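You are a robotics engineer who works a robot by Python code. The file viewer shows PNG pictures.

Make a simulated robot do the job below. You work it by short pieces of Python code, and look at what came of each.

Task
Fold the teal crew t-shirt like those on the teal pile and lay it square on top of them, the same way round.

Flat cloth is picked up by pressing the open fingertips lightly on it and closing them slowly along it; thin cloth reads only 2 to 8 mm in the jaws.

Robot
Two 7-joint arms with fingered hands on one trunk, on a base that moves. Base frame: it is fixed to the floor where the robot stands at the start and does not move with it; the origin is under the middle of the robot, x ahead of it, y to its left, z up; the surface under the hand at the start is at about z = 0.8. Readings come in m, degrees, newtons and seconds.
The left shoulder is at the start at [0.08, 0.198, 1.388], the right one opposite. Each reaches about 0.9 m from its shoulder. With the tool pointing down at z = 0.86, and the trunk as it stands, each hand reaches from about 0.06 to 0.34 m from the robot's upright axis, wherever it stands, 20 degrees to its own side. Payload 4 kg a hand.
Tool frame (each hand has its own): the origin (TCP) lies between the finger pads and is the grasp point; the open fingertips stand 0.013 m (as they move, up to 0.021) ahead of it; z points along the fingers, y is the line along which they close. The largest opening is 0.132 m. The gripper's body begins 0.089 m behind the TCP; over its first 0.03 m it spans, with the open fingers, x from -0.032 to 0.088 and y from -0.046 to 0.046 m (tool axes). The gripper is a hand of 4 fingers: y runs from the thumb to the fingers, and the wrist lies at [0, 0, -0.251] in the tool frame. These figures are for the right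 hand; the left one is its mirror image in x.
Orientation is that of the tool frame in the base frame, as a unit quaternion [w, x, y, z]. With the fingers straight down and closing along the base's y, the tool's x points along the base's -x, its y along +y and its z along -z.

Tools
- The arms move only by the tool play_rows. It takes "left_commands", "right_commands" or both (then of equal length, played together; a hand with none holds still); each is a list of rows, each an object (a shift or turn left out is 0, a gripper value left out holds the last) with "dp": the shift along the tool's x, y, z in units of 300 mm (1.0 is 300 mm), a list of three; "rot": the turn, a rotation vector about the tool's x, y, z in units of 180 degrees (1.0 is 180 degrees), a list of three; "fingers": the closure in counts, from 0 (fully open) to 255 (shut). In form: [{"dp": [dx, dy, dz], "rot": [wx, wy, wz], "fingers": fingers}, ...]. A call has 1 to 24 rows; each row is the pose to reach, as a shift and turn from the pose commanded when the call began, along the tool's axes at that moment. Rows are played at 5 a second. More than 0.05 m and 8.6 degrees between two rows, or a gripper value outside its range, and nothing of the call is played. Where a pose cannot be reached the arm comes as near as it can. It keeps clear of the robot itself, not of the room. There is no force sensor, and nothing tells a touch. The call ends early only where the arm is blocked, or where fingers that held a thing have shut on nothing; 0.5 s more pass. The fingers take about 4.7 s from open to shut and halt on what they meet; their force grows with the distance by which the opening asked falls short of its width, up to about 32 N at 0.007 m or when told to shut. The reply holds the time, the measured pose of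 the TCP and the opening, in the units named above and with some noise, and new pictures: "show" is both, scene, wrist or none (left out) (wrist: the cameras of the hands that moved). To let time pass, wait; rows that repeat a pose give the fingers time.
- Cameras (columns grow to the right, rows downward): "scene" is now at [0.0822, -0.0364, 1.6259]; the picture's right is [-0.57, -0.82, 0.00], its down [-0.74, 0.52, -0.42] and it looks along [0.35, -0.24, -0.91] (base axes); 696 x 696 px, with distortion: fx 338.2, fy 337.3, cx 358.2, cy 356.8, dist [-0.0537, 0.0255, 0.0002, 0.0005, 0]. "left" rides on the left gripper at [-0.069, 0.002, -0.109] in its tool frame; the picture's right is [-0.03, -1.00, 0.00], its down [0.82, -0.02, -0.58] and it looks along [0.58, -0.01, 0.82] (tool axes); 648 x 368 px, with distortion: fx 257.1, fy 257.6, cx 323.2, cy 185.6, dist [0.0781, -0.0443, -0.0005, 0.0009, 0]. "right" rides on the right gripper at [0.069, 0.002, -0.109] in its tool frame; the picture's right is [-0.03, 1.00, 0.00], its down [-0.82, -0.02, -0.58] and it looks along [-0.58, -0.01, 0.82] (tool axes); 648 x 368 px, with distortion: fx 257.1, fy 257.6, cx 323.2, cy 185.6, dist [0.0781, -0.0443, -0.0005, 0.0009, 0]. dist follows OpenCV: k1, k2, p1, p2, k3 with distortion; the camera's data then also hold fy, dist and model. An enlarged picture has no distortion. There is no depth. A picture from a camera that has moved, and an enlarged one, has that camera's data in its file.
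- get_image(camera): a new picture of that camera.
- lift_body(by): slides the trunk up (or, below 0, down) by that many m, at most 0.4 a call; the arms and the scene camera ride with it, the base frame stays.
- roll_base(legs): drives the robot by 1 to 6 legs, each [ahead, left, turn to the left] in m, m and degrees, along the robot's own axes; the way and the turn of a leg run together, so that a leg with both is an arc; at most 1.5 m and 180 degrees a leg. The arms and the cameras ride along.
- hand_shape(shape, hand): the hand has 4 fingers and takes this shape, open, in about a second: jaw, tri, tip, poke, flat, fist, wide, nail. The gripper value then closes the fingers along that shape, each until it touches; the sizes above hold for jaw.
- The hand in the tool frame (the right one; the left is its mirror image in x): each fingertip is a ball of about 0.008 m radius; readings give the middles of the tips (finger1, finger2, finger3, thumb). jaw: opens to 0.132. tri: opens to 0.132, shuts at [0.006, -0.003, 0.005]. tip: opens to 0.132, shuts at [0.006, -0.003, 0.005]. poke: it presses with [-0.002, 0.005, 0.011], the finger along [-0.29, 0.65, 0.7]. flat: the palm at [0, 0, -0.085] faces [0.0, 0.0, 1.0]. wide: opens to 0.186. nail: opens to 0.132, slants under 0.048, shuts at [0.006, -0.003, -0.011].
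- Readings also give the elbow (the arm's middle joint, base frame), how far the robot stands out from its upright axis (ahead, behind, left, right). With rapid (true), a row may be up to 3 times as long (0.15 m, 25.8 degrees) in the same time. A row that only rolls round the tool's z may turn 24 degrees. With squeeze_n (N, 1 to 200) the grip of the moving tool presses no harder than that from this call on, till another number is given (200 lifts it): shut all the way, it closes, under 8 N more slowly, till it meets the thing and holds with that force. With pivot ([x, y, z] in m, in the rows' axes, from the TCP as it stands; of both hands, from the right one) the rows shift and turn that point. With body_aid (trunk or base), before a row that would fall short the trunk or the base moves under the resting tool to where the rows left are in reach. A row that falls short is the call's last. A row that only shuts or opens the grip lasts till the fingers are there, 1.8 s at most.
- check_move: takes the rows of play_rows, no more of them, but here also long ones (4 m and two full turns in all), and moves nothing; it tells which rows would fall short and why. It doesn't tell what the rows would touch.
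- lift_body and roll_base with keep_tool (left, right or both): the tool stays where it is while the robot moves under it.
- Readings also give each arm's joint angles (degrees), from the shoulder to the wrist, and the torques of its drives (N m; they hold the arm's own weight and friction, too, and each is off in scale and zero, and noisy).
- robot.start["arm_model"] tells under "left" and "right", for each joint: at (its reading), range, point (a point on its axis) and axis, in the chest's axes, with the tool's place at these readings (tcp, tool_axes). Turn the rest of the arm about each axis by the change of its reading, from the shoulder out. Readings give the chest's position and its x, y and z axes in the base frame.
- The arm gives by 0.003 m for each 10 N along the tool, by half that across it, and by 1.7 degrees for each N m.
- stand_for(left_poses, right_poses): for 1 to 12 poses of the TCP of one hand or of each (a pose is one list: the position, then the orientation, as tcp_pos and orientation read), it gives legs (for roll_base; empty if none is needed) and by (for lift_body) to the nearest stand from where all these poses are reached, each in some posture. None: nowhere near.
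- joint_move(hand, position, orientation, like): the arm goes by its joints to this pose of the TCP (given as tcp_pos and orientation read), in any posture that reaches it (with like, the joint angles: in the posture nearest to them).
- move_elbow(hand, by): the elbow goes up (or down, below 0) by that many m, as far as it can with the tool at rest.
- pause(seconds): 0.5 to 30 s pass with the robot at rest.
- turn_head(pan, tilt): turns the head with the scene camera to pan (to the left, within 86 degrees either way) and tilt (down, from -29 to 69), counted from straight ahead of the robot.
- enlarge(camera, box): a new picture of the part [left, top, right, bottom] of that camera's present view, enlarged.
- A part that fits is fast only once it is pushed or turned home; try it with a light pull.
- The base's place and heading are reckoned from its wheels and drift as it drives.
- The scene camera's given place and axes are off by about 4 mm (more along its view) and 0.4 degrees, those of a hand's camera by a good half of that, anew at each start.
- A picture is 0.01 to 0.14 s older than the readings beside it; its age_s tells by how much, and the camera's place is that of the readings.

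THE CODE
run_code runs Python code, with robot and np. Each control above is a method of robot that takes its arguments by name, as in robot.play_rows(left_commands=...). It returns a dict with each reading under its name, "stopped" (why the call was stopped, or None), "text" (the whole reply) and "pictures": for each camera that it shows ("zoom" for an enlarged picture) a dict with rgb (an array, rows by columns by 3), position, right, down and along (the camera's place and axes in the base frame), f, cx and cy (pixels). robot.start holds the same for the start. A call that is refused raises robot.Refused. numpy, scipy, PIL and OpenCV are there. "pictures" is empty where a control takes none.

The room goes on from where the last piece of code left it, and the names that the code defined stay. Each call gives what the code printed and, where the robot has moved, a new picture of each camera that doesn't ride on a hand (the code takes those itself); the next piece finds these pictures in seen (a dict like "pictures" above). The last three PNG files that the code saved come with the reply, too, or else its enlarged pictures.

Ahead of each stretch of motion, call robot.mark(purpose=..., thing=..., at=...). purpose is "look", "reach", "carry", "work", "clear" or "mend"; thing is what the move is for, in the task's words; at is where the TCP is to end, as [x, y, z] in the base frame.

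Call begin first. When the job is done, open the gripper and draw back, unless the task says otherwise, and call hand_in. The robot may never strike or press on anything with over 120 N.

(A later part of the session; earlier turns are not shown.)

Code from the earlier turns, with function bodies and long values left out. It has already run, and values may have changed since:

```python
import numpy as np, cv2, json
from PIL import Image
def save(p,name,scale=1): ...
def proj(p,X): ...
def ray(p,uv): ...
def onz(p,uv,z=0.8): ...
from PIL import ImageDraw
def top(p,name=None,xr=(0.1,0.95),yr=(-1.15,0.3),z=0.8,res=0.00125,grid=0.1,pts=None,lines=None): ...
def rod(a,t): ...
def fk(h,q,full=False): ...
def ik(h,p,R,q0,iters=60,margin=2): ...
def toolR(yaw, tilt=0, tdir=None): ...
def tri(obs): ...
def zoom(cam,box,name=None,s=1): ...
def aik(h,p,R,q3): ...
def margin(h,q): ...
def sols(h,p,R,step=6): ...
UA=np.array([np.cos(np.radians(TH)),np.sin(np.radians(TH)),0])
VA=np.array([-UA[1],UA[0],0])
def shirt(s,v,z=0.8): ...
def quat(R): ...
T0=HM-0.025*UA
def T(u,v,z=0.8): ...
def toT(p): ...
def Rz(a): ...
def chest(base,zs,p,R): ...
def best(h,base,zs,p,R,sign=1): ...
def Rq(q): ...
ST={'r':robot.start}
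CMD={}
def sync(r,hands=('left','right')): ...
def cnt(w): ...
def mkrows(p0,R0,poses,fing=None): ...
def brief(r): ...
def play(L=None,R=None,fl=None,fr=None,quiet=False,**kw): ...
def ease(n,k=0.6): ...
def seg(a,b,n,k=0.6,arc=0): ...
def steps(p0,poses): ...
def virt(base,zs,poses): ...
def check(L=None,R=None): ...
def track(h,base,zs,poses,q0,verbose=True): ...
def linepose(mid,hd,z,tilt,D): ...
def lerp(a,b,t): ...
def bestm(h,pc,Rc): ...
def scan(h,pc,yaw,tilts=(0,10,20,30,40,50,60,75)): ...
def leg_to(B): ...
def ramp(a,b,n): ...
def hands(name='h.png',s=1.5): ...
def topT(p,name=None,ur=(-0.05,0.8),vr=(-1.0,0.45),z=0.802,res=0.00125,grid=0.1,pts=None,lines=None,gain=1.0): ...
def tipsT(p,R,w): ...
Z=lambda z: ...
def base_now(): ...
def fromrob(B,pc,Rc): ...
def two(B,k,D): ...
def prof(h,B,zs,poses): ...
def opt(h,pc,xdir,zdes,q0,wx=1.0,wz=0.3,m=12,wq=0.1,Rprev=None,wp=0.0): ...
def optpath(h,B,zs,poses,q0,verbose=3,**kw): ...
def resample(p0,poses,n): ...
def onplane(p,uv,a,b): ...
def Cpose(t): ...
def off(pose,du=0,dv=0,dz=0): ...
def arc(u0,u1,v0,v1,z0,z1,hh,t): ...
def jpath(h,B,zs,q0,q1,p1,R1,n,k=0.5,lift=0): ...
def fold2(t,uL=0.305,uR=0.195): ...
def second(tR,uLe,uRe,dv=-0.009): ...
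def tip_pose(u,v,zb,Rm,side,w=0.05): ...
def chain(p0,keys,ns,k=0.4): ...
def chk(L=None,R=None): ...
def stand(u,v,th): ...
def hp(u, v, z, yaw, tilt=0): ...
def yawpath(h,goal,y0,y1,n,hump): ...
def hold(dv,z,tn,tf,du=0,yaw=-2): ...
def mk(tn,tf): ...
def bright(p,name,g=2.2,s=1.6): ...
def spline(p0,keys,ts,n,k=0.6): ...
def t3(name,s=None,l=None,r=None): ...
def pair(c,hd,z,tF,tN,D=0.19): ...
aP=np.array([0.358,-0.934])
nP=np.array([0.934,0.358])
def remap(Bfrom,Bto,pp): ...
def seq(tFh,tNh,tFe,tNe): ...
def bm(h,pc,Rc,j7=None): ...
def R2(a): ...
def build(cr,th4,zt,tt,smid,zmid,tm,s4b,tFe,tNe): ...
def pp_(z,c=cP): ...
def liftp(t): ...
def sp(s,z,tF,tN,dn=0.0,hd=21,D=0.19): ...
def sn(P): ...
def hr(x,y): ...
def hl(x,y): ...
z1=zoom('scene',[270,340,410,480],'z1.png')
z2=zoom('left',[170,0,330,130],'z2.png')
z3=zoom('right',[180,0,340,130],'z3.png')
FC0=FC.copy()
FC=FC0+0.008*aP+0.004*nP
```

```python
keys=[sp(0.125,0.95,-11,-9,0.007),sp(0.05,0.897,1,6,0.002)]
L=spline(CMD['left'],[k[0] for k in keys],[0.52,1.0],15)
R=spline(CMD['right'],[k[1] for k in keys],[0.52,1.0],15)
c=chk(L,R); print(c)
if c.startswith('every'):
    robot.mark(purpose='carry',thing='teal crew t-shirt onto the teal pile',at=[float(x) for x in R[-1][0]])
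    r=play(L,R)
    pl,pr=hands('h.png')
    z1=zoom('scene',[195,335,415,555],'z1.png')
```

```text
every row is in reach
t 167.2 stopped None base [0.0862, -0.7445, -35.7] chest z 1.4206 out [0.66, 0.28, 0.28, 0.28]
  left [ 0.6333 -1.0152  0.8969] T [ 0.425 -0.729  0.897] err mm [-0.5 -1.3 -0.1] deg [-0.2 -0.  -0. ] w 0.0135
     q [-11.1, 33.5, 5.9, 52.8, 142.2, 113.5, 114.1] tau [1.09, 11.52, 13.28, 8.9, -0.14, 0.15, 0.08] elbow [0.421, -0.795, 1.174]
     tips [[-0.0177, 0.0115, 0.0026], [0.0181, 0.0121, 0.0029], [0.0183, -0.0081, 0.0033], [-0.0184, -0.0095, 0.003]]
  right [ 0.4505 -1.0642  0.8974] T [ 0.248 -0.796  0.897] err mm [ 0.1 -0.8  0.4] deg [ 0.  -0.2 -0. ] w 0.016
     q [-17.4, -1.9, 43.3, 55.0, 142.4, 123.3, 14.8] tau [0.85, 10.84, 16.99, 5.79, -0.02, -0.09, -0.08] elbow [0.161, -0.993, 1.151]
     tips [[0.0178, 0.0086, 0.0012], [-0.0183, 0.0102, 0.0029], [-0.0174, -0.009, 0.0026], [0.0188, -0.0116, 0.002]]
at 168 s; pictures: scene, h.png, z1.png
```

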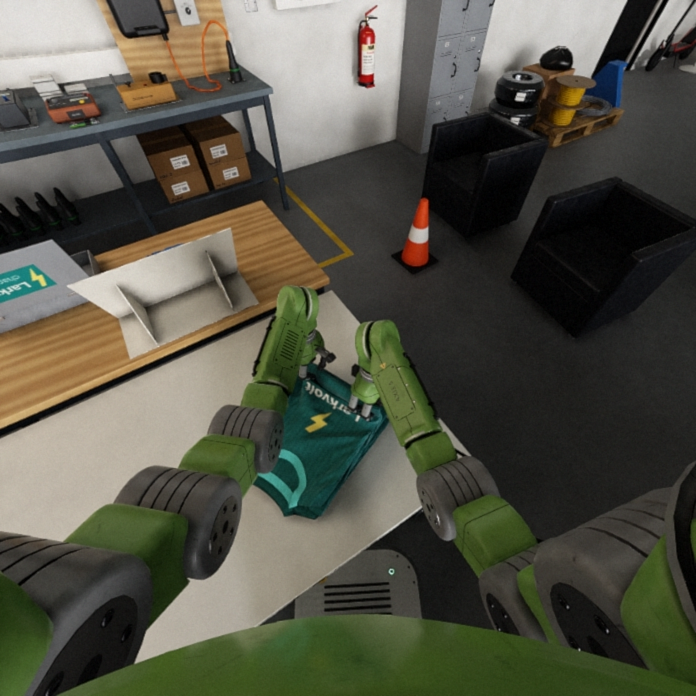

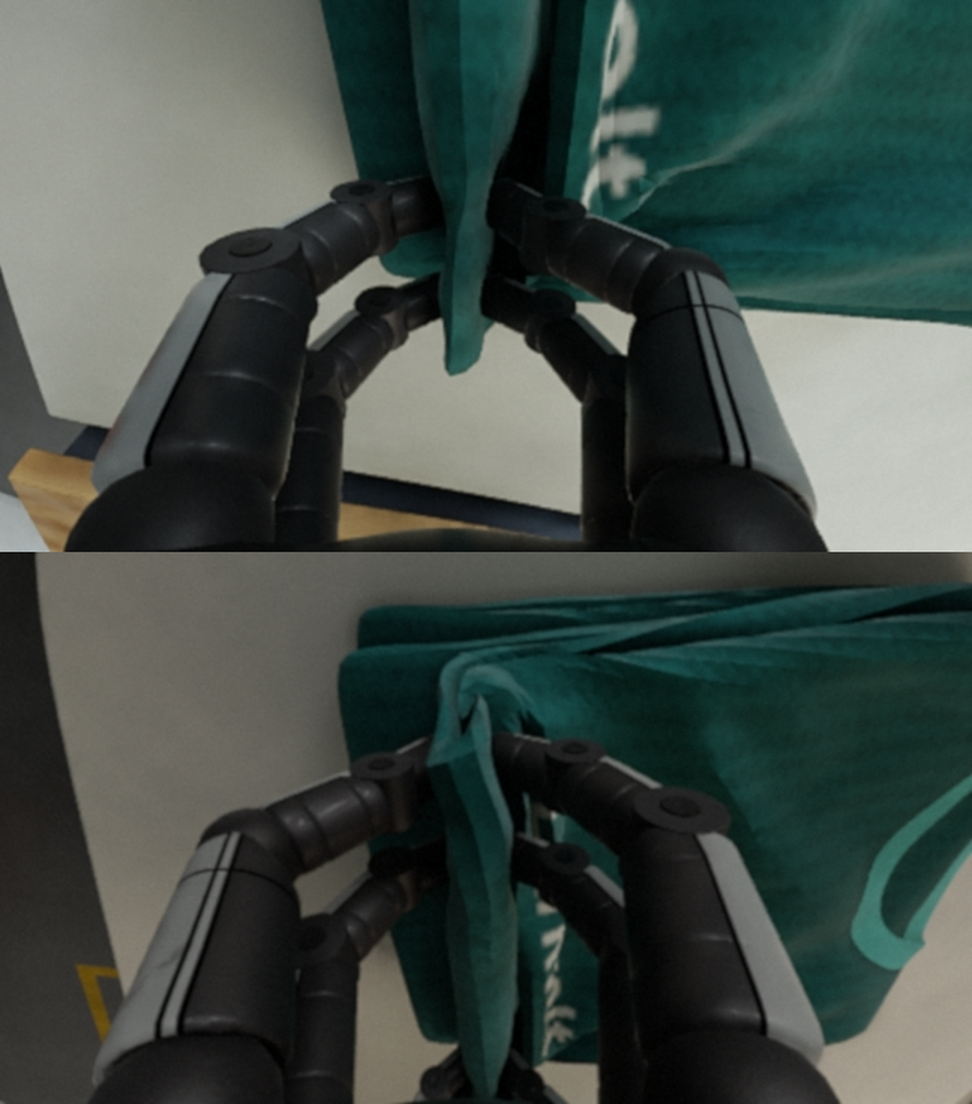

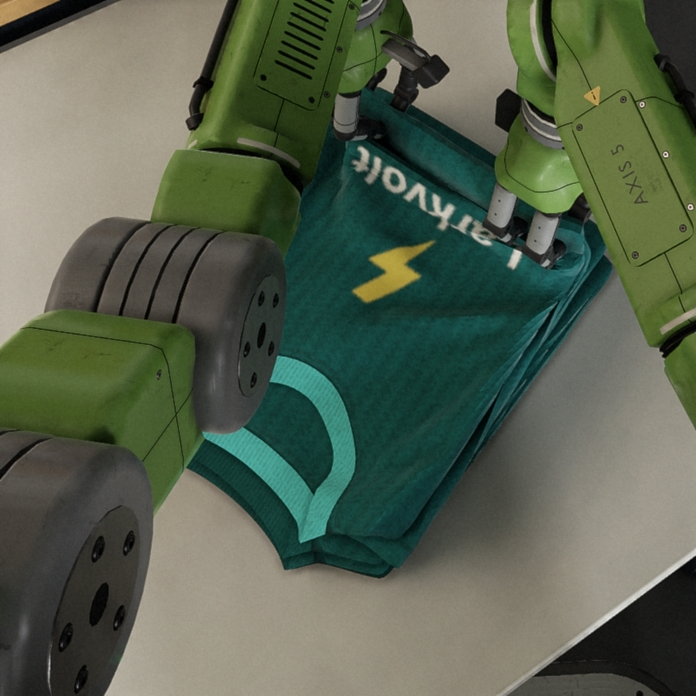

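```python
def s3(p,uv,z): return sn(np.ravel(onz(p,uv,z)))
for nm,uv,z in [('collar tip near',(304,543),0.868),('collar/shoulder',(326,534),0.868),('shoulder near',(397,541),0.868),('hem corner near',(396,567),0.862),('pile lower collar tip',(285,569),0.82),('pile top collar tip',(289,557),0.85),('pile lower shoulder',(387,577),0.815),('L top',(514,270),0.875),('t top',(356,170),0.875),('bolt tip',(436,240),0.87),('bolt top',(358,296),0.87)]:
    print(nm,s3(z1,uv,z))
for nm,obs in [('t cross',[(z1,(354,165)),(pl,hl(645,178))]),('l top',[(z1,(369,183)),(pl,hl(657,120))]),('collar far',[(pr,hr(925,945))]),('crease far',[(z1,(375,88)),(pl,hl(457,374))]),('crease near',[(z1,(588,262)),(pr,hr(465,655))])]:
    if len(obs)>1:
        o=tri(obs); print(nm,sn(o[0]),o[1])
    else: print(nm,s3(*obs[0],0.868))
for nm,p,uv,z in [('far side L',pl,hl(750,310),0.862),('far side L2',pl,hl(960,324),0.862),('pile far corner',pl,hl(383,268),0.858),('pile near corner',pr,hr(341,660),0.858),('near edge top',pr,hr(900,620),0.868),('near edge 2',pr,hr(900,592),0.862),('far shoulder',pr,hr(865,1030),0.868)]:
    print(nm,s3(p,uv,z))
PO2=[tuple(FC-s*aP+n*nP) for s,n in [(0.004,0.134),(0.004,-0.134),(0.319,-0.137),(0.364,-0.075),(0.365,0.071),(0.323,0.137),(0.004,0.134)]]
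topT(z1,'t1.png',ur=(0.03,0.55),vr=(-0.92,-0.38),z=0.866,res=0.0006,grid=0.05,lines=[PO2],gain=1.4)
```

```text
collar tip near [ 0.3395 -0.0885  0.868 ]
collar/shoulder [ 0.3258 -0.097   0.868 ]
shoulder near [ 0.2991 -0.1408  0.868 ]
hem corner near [ 0.3121 -0.1501  0.862 ]
pile lower collar tip [ 0.3594 -0.0769  0.82  ]
pile top collar tip [ 0.3522 -0.0815  0.85  ]
pile lower shoulder [ 0.318  -0.1405  0.815 ]
L top [ 0.0855 -0.0857  0.875 ]
t top [0.0924 0.0805 0.875 ]
bolt tip [ 0.101  -0.0157  0.87  ]
bolt top [0.1774 0.0037 0.87  ]
t cross [0.0967 0.0727 0.8949] [0.0027, 0.0027]
l top [0.099  0.0568 0.8861] [0.0011, 0.0011]
collar far [0.3386 0.0579 0.868 ]
crease far [0.0461 0.0875 0.9499] [0.0048, 0.0048]
crease near [ 0.0455 -0.1339  0.8794] [0.0025, 0.0025]
far side L [0.1775 0.1467 0.862 ]
far side L2 [0.2883 0.1548 0.862 ]
pile far corner [0.0041 0.1275 0.858 ]
pile near corner [ 0.0041 -0.1322  0.858 ]
near edge top [ 0.1968 -0.1379  0.868 ]
near edge 2 [ 0.1985 -0.146   0.862 ]
far shoulder [0.3579 0.1679 0.868 ]
at 168 s; pictures: t1.png
```

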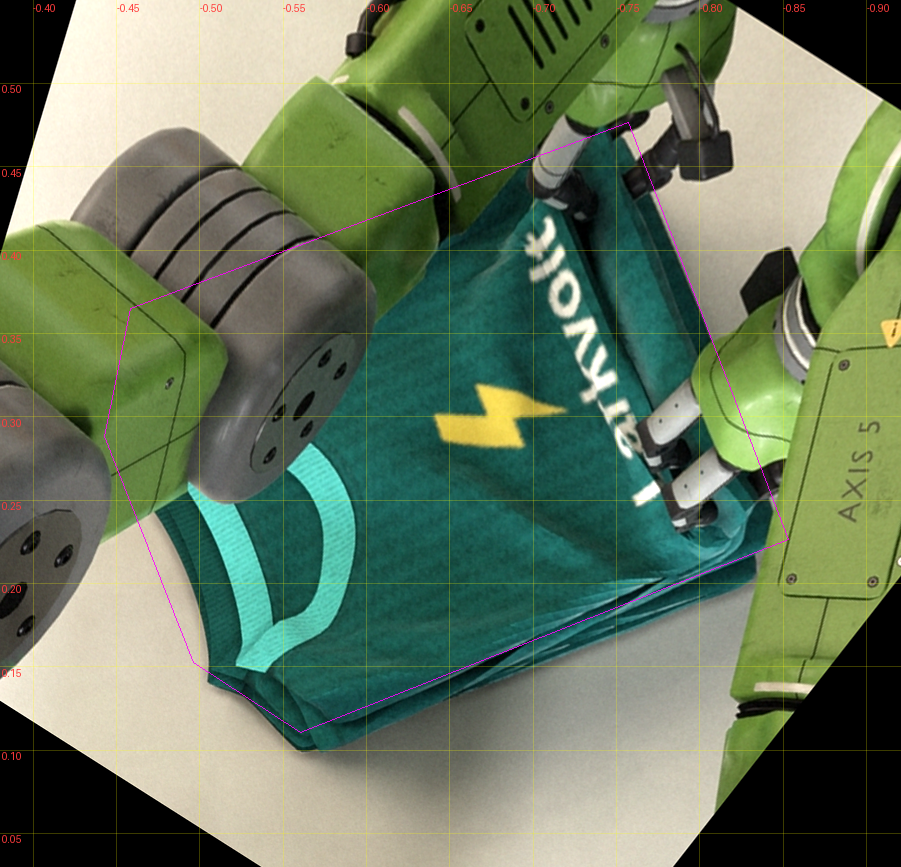

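```python
n=11
ws=np.linspace(0.014,0.07,n+1)[1:]
ss=0.05-np.concatenate([[0,0.001],np.linspace(0.004,0.036,n-2)])
zz=np.linspace(0.896,0.901,n)
P=[sp(s,z,1,6,0.002) for s,z in zip(ss,zz)]
L=[p[0] for p in P]; R=[p[1] for p in P]; f=[cnt(w) for w in ws]
c=chk(L,R); print(c,f)
if c.startswith('every'):
    robot.mark(purpose='clear',thing='teal crew t-shirt on the teal pile',at=[float(x) for x in R[-1][0]])
    r=play(L,R,f,f)
    pl,pr=hands('h.png')
    z1=zoom('scene',[230,335,415,520],'z1.png')
```

```text
every row is in reach [218, 208, 198, 189, 179, 169, 159, 149, 139, 130, 120]
t 170.2 stopped None base [0.0862, -0.7445, -35.7] chest z 1.4206 out [0.7, 0.28, 0.28, 0.28]
  left [ 0.6426 -1.0504  0.9008] T [ 0.438 -0.763  0.901] err mm [-0.6 -1.8 -0.2] deg [ 0. -0. -0.] w 0.069
     q [-12.9, 45.2, 0.1, 41.0, 146.3, 105.3, 120.1] tau [0.18, 13.24, 13.33, 8.53, -0.16, 0.21, 0.05] elbow [0.44, -0.827, 1.21]
     tips [[-0.0172, 0.0415, 0.0052], [0.018, 0.0432, 0.0049], [0.0177, -0.0419, 0.0057], [-0.0186, -0.042, 0.0053]]
  right [ 0.46   -1.0994  0.9005] T [ 0.261 -0.831  0.9  ] err mm [ 0.2 -1.3 -0.5] deg [ 0.1 -0.3  0.1] w 0.0695
     q [-13.6, 3.2, 41.4, 50.9, 142.7, 122.4, 11.3] tau [1.17, 11.66, 18.35, 5.76, 0.01, 0.14, -0.08] elbow [0.178, -1.009, 1.159]
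     tips [[0.019, 0.0427, 0.0047], [-0.0177, 0.0427, 0.0052], [-0.0182, -0.043, 0.0057], [0.0192, -0.0418, 0.0057]]
at 170 s; pictures: scene, h.png, z1.png
```

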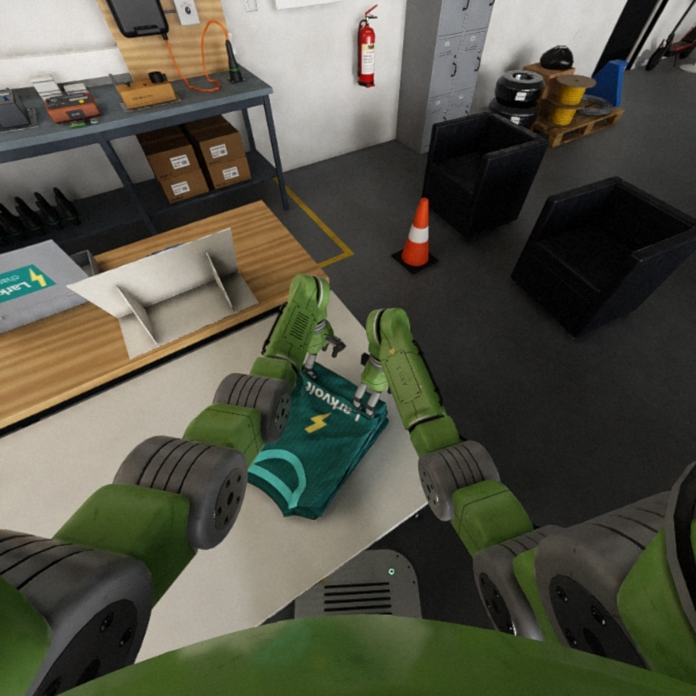

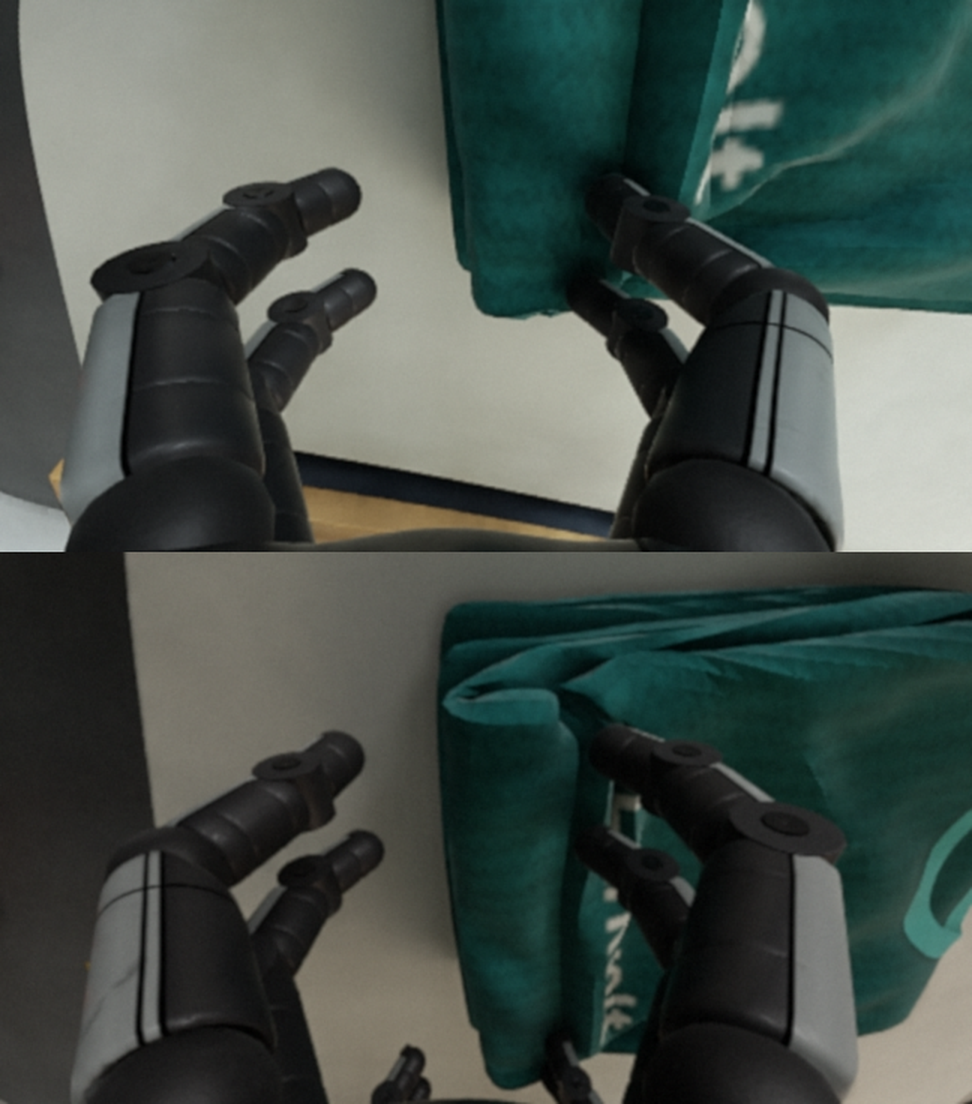

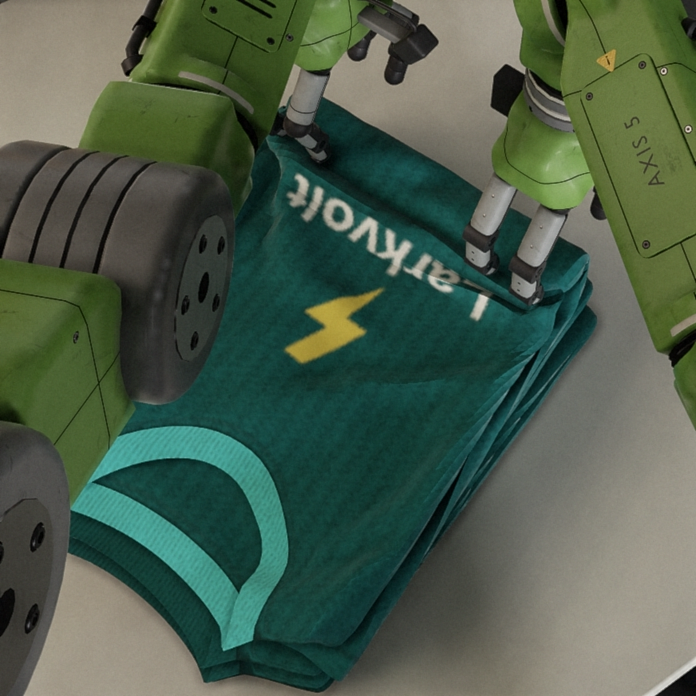

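```python
z1=zoom('scene',[290,350,400,460],'z1.png')
z2=zoom('left',[280,0,560,230],None); z3=zoom('right',[270,0,560,230],None)
def sv(p,name,g=1.6,s=1.6):
    im=np.clip(np.array(p['rgb']).astype(float)*g,0,255).astype(np.uint8)
    Image.fromarray(im).resize((int(im.shape[1]*s),int(im.shape[0]*s)),Image.LANCZOS).save(name)
sv(z1,'z1.png',1.7,1.4); sv(z2,'z2.png',1.6); sv(z3,'z3.png',2.0)
```

```text
at 170 s; pictures: z1.png, z2.png, z3.png
```

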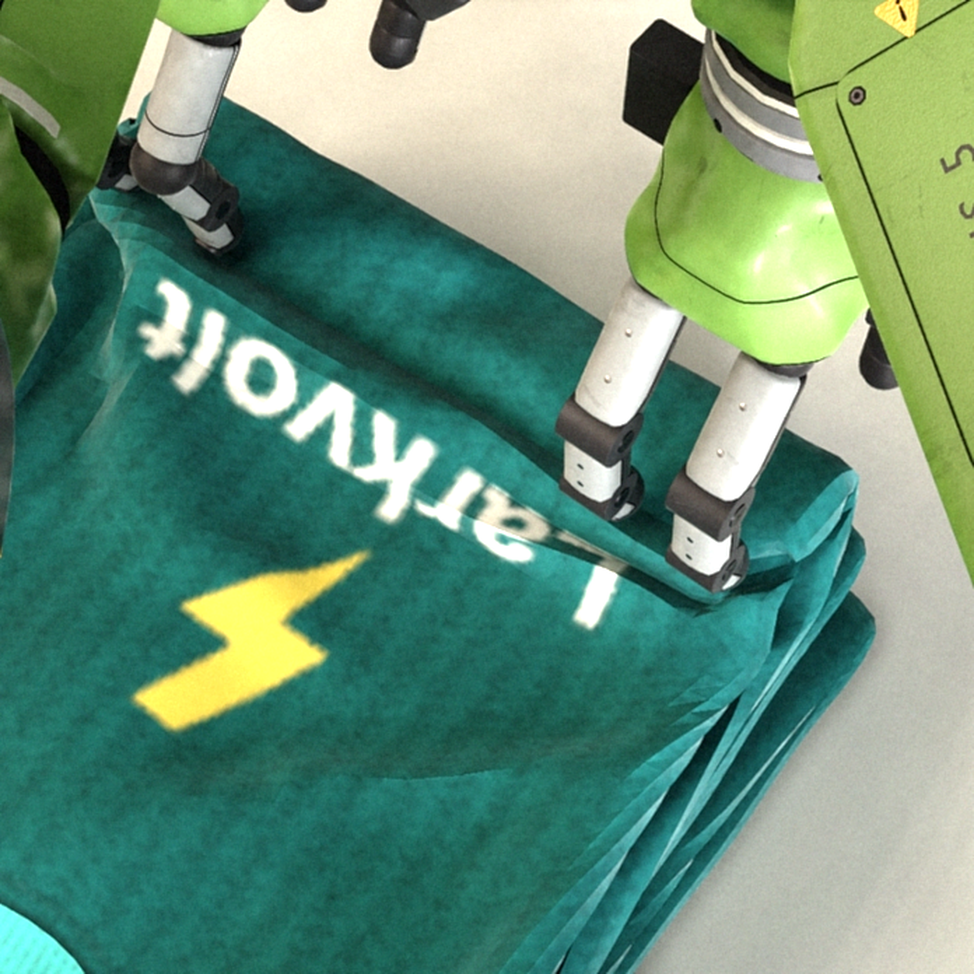

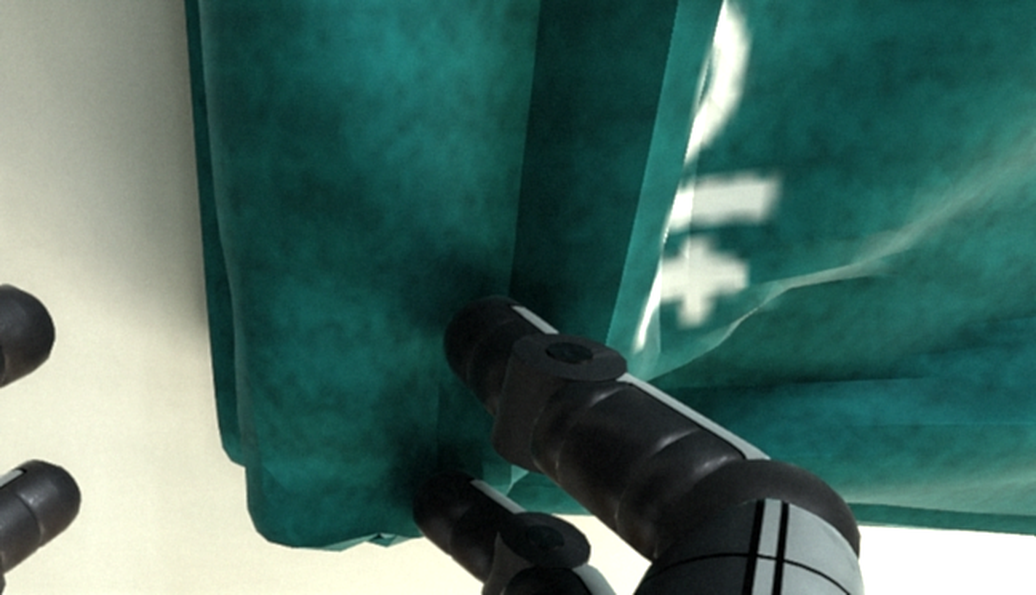

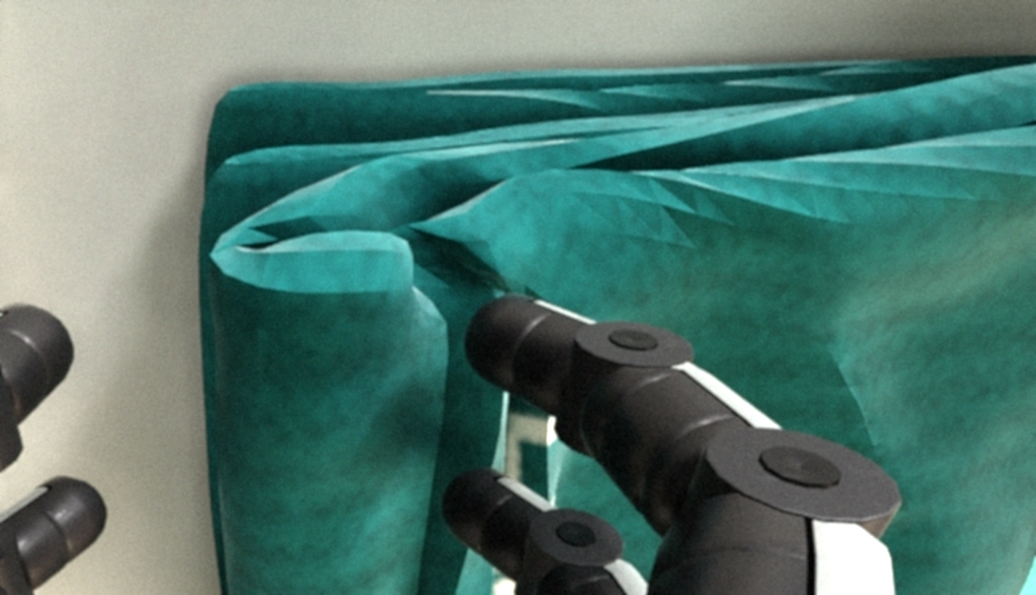

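```python
A=lambda x,y:(x/1.4,y/1.4); Bq=lambda x,y:(x/1.6,y/1.6)
for nm,obs in [('nose near',[(z1,A(855,473)),(z3,Bq(213,258))]),
 ('flap corner',[(z1,A(797,560)),(z3,Bq(408,243))]),
 ('flap corner2',[(z1,A(787,543)),(z3,Bq(413,288))]),
 ('front pt',[(z1,A(782,592)),(z3,Bq(415,228))]),
 ('pile corner',[(z1,A(864,540)),(z3,Bq(226,160))]),
 ('pile low corner',[(z1,A(875,625)),(z3,Bq(228,88))]),
 ('l top',[(z1,A(183,386)),(z2,Bq(778,197))]),
 ('t top',[(z1,A(150,357)),(z2,Bq(745,272))]),
 ('t bottom',[(z1,A(160,282)),(z2,Bq(642,345))]),
 ('t cross far',[(z1,A(140,328)),(z2,Bq(690,325))]),
 ('nose far',[(z1,A(150,98)),(z2,Bq(262,538))]),
 ]:
    o=tri(obs); print(nm,sn(o[0]),o[1])
r=ST['r']
for h in ('left','right'):
    Rr=Rq(r[h+'_orientation']); p=np.array(r[h+'_tcp_pos'])
    print(h,[sn(p+Rr@np.array(t)) for t in r[h+'_fingertips']])
```

```text
nose near [ 0.0014 -0.1203  0.8822] [0.0017, 0.0017]
flap corner [ 0.0366 -0.1232  0.8874] [0.0012, 0.0012]
flap corner2 [ 0.0364 -0.1182  0.8937] [0.0002, 0.0002]
front pt [ 0.0417 -0.122   0.8736] [0.001, 0.001]
pile corner [ 0.006  -0.1306  0.8565] [0.0031, 0.0031]
pile low corner [ 0.009  -0.1399  0.8146] [0.0025, 0.0025]
l top [0.0991 0.0554 0.8885] [0.0016, 0.0016]
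t top [0.0981 0.0685 0.8898] [0.0022, 0.0022]
t bottom [0.0796 0.0799 0.8969] [0.0022, 0.0022]
t cross far [0.0923 0.0785 0.889 ] [0.0017, 0.0017]
nose far [0.0134 0.1518 0.8604] [0.0022, 0.0022]
left [array([-0.0289,  0.0788,  0.8948]), array([-0.0306,  0.114 ,  0.8951]), array([0.0545, 0.1137, 0.8959]), array([0.0546, 0.0774, 0.8963])]
right [array([ 0.0556, -0.1122,  0.9002]), array([ 0.0557, -0.0755,  0.8999]), array([-0.0295, -0.0748,  0.8905]), array([-0.0283, -0.1122,  0.8904])]
at 170 s; pictures: none, as the robot has not moved
```

```python
keys=[sp(0.02,0.935,-1,4,0.002),sp(0.15,1.0,-10,-6,0.002,D=0.21)]
L=spline(CMD['left'],[k[0] for k in keys],[0.3,1.0],9)
R=spline(CMD['right'],[k[1] for k in keys],[0.3,1.0],9)
c=chk(L,R); print(c)
if c.startswith('every'):
    robot.mark(purpose='clear',thing='teal crew t-shirt on the teal pile',at=[float(x) for x in R[-1][0]])
    r=play(L,R)
    pl,pr=hands('h.png')
    z1=zoom('scene',[195,335,415,555],'z1.png')
```

```text
every row is in reach
t 172.6 stopped None base [0.0862, -0.7445, -35.7] chest z 1.4206 out [0.6, 0.28, 0.28, 0.32]
  left [ 0.6177 -0.9156  1.    ] T [ 0.399 -0.631  1.   ] err mm [ 0.2 -0.9 -0. ] deg [-0.1  0.   0. ] w 0.0692
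     q [0.0, 2.9, 31.0, 84.8, 130.3, 143.5, 86.8] tau [-0.07, 7.47, 12.53, 8.18, 0.06, 0.21, -0.01] elbow [0.372, -0.706, 1.134]
     tips [[-0.0183, 0.0429, 0.0047], [0.018, 0.0432, 0.0049], [0.0177, -0.0419, 0.0057], [-0.0191, -0.0427, 0.0054]]
  right [ 0.4152 -0.9703  1.0001] T [ 0.203 -0.707  1.   ] err mm [ 0.5 -0.9  0.1] deg [ 0.  -0.1 -0. ] w 0.0697
     q [-36.7, -22.9, 65.3, 70.3, 116.6, 144.2, 16.8] tau [1.01, 7.77, 17.98, 5.52, -0.12, -0.04, -0.1] elbow [0.11, -0.95, 1.166]
     tips [[0.019, 0.0427, 0.0047], [-0.0177, 0.0427, 0.0052], [-0.0179, -0.0433, 0.0047], [0.0192, -0.0418, 0.0057]]
at 173 s; pictures: scene, h.png, z1.png
```

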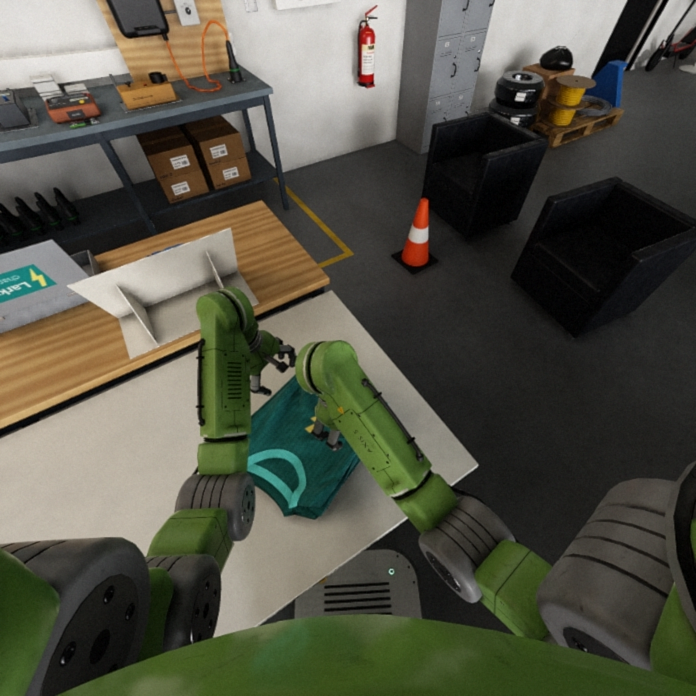

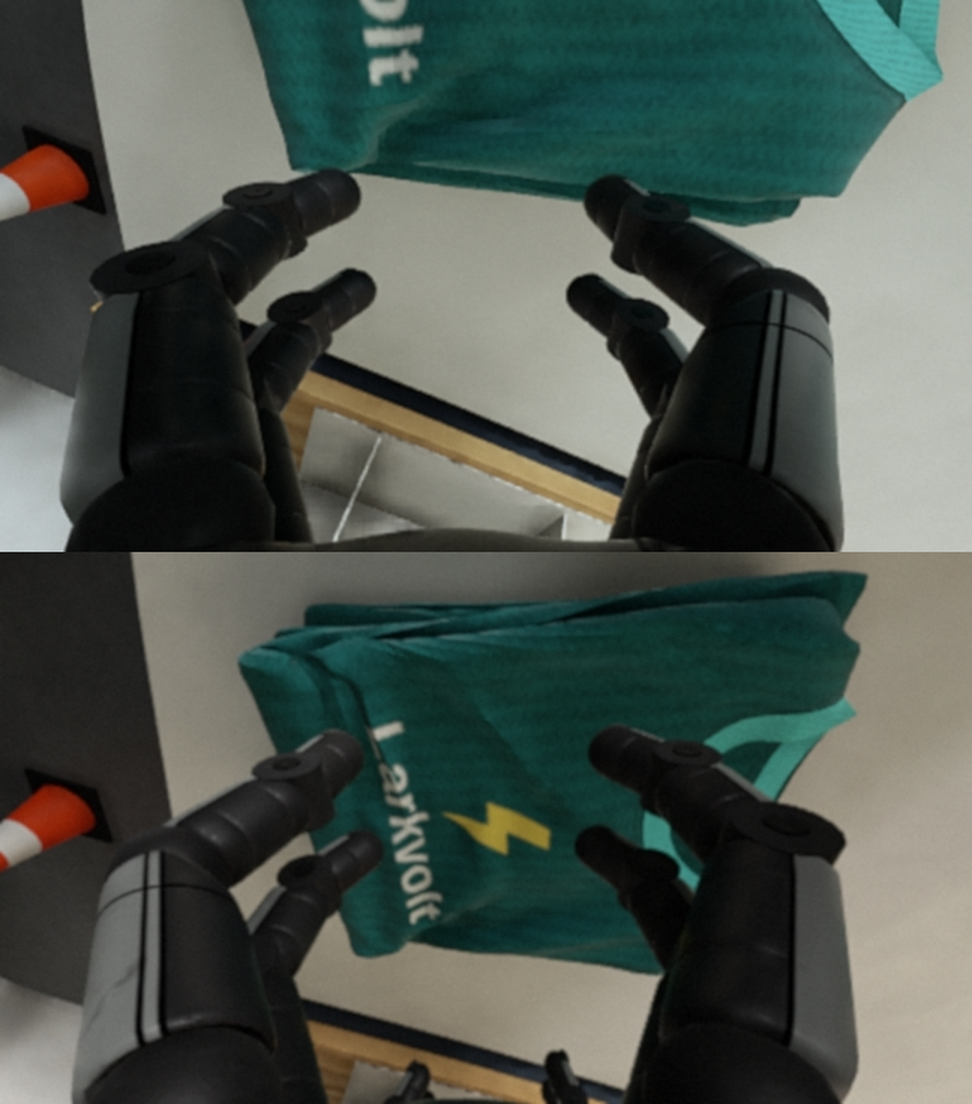

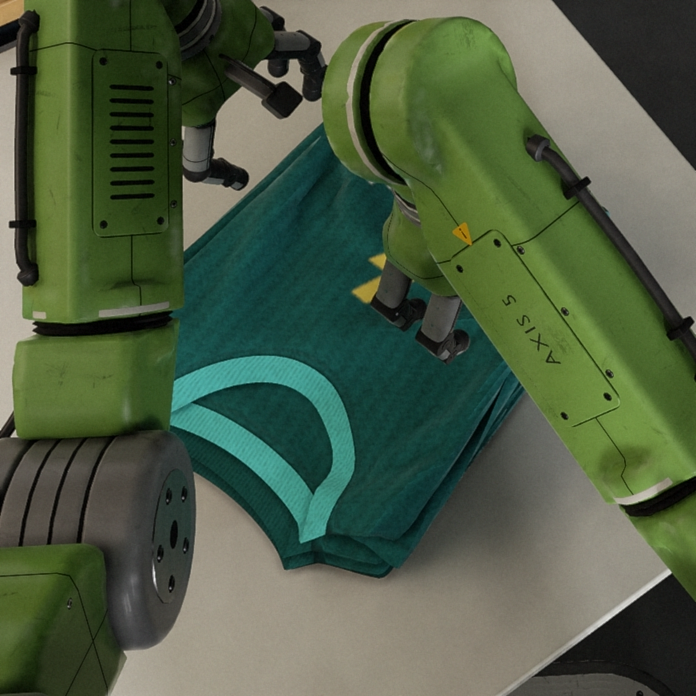

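```python
def topS(p,name=None,z=0.875,res=0.0005,gain=1.5,sr=(-0.05,0.42),nr=(-0.2,0.2)):
    ss=np.arange(sr[1],sr[0],-res); ns=np.arange(nr[1],nr[0],-res)
    S,N=np.meshgrid(ss,ns)
    Q=FC-S[...,None]*aP+N[...,None]*nP
    X=T0+Q[...,0:1]*UA+Q[...,1:2]*VA+np.array([0,0,z])
    uv=proj(p,X).astype(np.float32)
    im=cv2.remap(np.array(p['rgb']).astype(np.uint8),uv[...,0],uv[...,1],cv2.INTER_CUBIC)
    I=Image.fromarray(np.clip(im*float(gain),0,255).astype(np.uint8)); D=ImageDraw.Draw(I,'RGBA')
    for x in np.arange(-0.05,0.42,0.05):
        c_=(sr[1]-x)/res; D.line([(c_,0),(c_,I.height)],fill=(255,255,0,50)); D.text((c_,2),f'{x:.2f}',fill=(255,60,60,255))
    for y in np.arange(-0.2,0.2,0.05):
        r_=(nr[1]-y)/res; D.line([(0,r_),(I.width,r_)],fill=(255,255,0,50)); D.text((2,r_),f'{y:.2f}',fill=(255,60,60,255))
    D.line([((sr[1]-s)/res,(nr[1]-n)/res) for s,n in [(0.002,0.133),(0.002,-0.133),(0.317,-0.138),(0.36,-0.077),(0.36,0.07),(0.319,0.135),(0.002,0.133)]],fill=(255,0,255,200))
    if name: I.save(name)
    return I
topS(pr,'t1.png',gain=1.7); topS(pl,'t2.png',gain=1.3)
z3=zoom('right',[145,20,345,290],None); sv(z3,'z3.png',1.9,2.0)
```

```text
at 173 s; pictures: t1.png, t2.png, z3.png
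```

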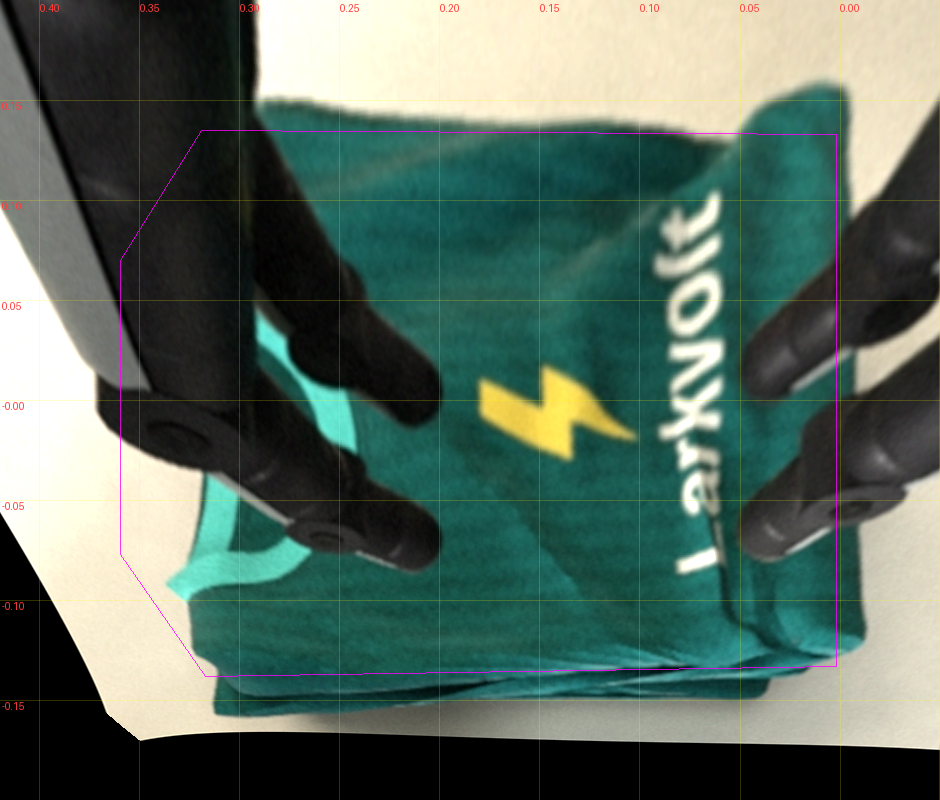

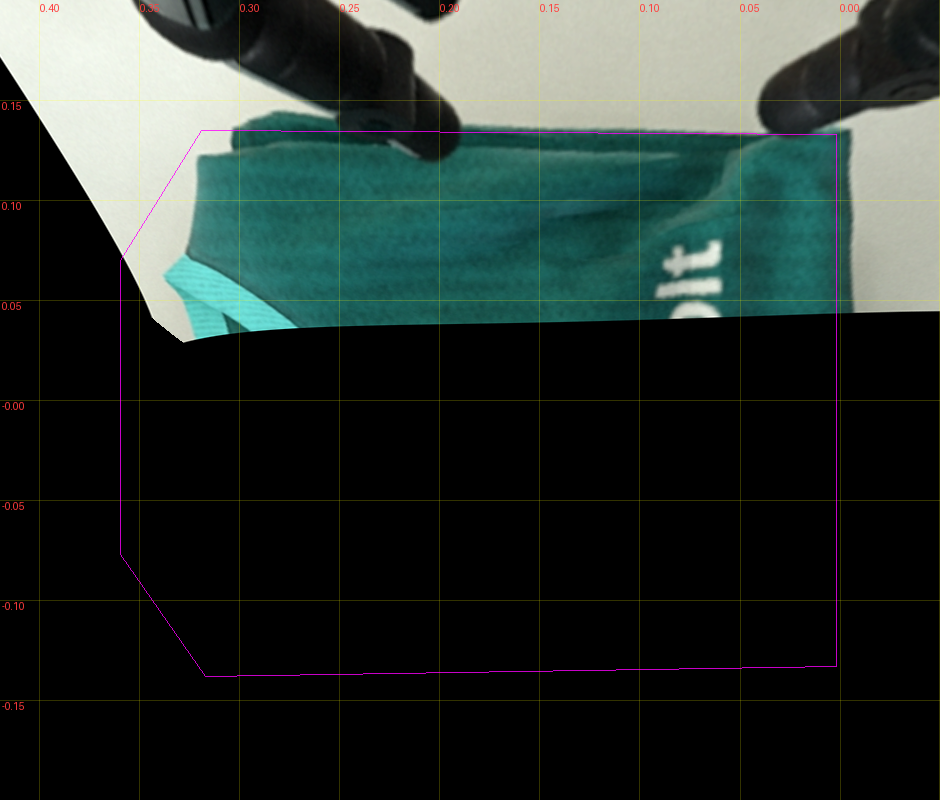

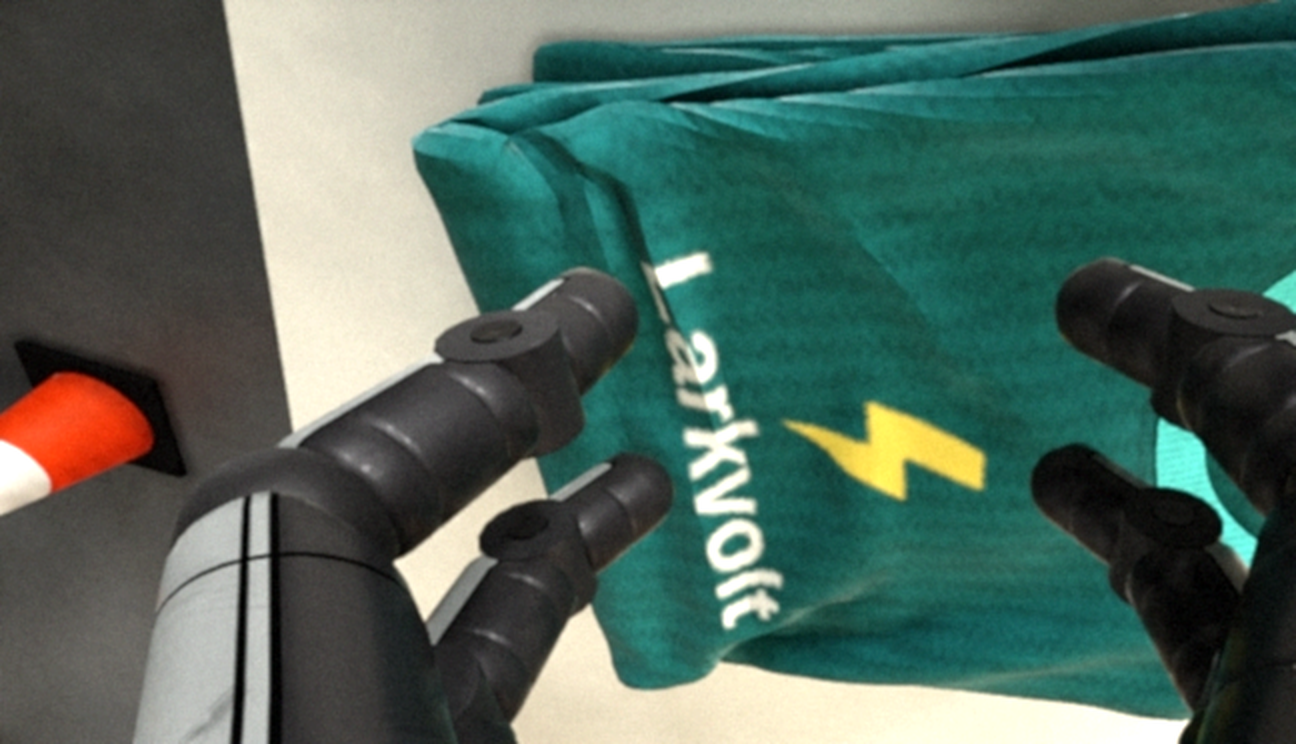

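```python
for nm,obs in [('collar tip',[(z1,(304,543)),(pr,hr(856,712))]),('collar/shoulder',[(z1,(326,534)),(pr,hr(843,698))]),('hem corner',[(z1,(396,567)),(pr,hr(867,575))]),('bolt top near',[(z1,(365,304)),(pr,hr(548,822))]),('bolt top far',[(z1,(352,291)),(pr,hr(551,849))]),('t bottom',[(pl,hl(374,85)),(pr,hr(411,926))]),('l top',[(pl,hl(424,46)),(pr,hr(441,905))])]:
    o=tri(obs); print(nm,sn(o[0]),o[1])
def tipsS(pose,h):
    return np.array([sn(pose[0]+pose[1]@np.array(t)) for t in ST['r'][h+'_fingertips']])
def pp(sL,nL,zL,sR,nR,zR,tF=-14,tN=-12):
    """poses with the collar-side tips' middle at (s,n), their bottoms at z"""
    out=[]
    for i,(h,s,n_,z) in enumerate([('left',sL,nL,zL),('right',sR,nR,zR)]):
        P=sp(0.25,0.9,tF,tN)[i]; t=tipsS(P,h); t=t[np.argsort(-t[:,0])[:2]]
        m=t.mean(0); m[2]=t[:,2].min()-0.008
        d2=-(s-m[0])*aP+(n_-m[1])*nP
        out.append((P[0]+d2[0]*UA+d2[1]*VA+np.array([0,0,z-m[2]]),P[1]))
    return out
for tF,tN in [(-14,-12),(-22,-20),(-30,-28)]:
    k1=pp(0.28,0.092,0.92,0.28,-0.108,0.92,tF,tN); k2=pp(0.293,0.092,0.882,0.293,-0.108,0.882,tF,tN); k3=pp(0.312,0.097,0.86,0.312,-0.103,0.86,tF,tN)
    L=spline(CMD['left'],[k1[0],k2[0]],[0.7,1],9); R=spline(CMD['right'],[k1[1],k2[1]],[0.7,1],9)
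    print(tF,tN,chk(L+[k3[0]],R+[k3[1]])[:500])
print(tipsS(k2[0],'left'),tipsS(k2[1],'right'))
```

```text
collar tip [ 0.3398 -0.0906  0.8718] [0.0011, 0.0011]
collar/shoulder [ 0.3262 -0.1     0.8766] [0.0008, 0.0008]
hem corner [ 0.3127 -0.1548  0.8764] [0.002, 0.002]
bolt top near [ 0.1786 -0.004   0.8625] [0.0017, 0.0017]
bolt top far [0.1812 0.0044 0.8838] [0.0011, 0.0011]
t bottom [0.0731 0.0756 0.9015] [0.0006, 0.0006]
l top [0.0979 0.0585 0.8928] [0.0006, 0.0006]
-14 -12 every row is in reach
-22 -20 every row is in reach
-30 -28 left hand would fall short: row 6, 7, 8, 9, 10 (row 6: joint 5 at its end (1 is at the shoulder); short by 0.004 m and 1.0 degrees; another posture of the arm reaches the last pose; with body_aid the robot looks for a place from which the rows are in reach) | right hand would fall short: row 10 (row 10: the arm would meet the other arm; short by 0.005 m and 0.0 degrees; no clear posture reaches the last pose from here; it does with the base 0.1 m ahead and 0.0 to the left; it does with the tool 
[[0.2196 0.0744 0.9334]
 [0.2193 0.1107 0.9334]
 [0.2926 0.1104 0.8901]
 [0.2934 0.0736 0.89  ]] [[ 0.2931 -0.1264  0.8904]
 [ 0.2929 -0.0897  0.89  ]
 [ 0.2171 -0.0895  0.9308]
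 [ 0.218  -0.1266  0.9292]]
at 173 s; pictures: scene
```

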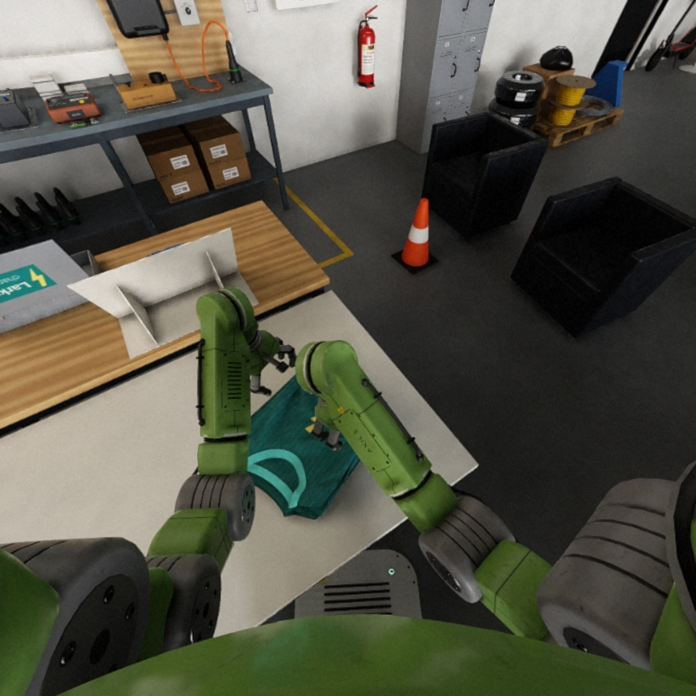

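```python
k1=pp(0.283,0.092,0.915,0.283,-0.108,0.915); k2=pp(0.293,0.092,0.874,0.293,-0.108,0.874)
L=spline(CMD['left'],[k1[0],k2[0]],[0.62,1],10); R=spline(CMD['right'],[k1[1],k2[1]],[0.62,1],10)
c=chk(L,R); print(c)
if c.startswith('every'):
    robot.mark(purpose='reach',thing='shoulders of the teal crew t-shirt',at=[float(x) for x in R[-1][0]])
    r=play(L,R)
    pl,pr=hands('h.png')
```

```text
every row is in reach
t 175.8 stopped None base [0.0862, -0.7445, -35.7] chest z 1.4206 out [0.51, 0.28, 0.32, 0.32]
  left [ 0.5766 -0.8201  0.8974] T [ 0.348 -0.541  0.897] err mm [-0.3 -1.3 -0.3] deg [ 0.2  0.  -0. ] w 0.0693
     q [11.2, -12.5, 19.6, 98.6, 150.2, 119.2, 90.8] tau [-0.25, 4.51, 9.38, 8.2, 0.47, 0.07, 0.08] elbow [0.282, -0.638, 1.095]
     tips [[-0.0183, 0.0429, 0.0047], [0.018, 0.0432, 0.0049], [0.0179, -0.0428, 0.0048], [-0.0191, -0.0427, 0.0054]]
  right [ 0.3842 -0.8725  0.8958] T [ 0.162 -0.613  0.896] err mm [ 0.2 -0.7 -0.2] deg [ 0.2  0.1 -0.2] w 0.0697
     q [-56.5, -17.9, 42.6, 75.6, 123.3, 126.4, 49.3] tau [0.65, 7.6, 15.59, 5.68, -0.2, -0.11, -0.07] elbow [0.083, -0.934, 1.123]
     tips [[0.019, 0.0427, 0.0047], [-0.0177, 0.0427, 0.0052], [-0.0179, -0.0433, 0.0047], [0.0192, -0.0418, 0.0057]]
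at 176 s; pictures: scene, h.png
```

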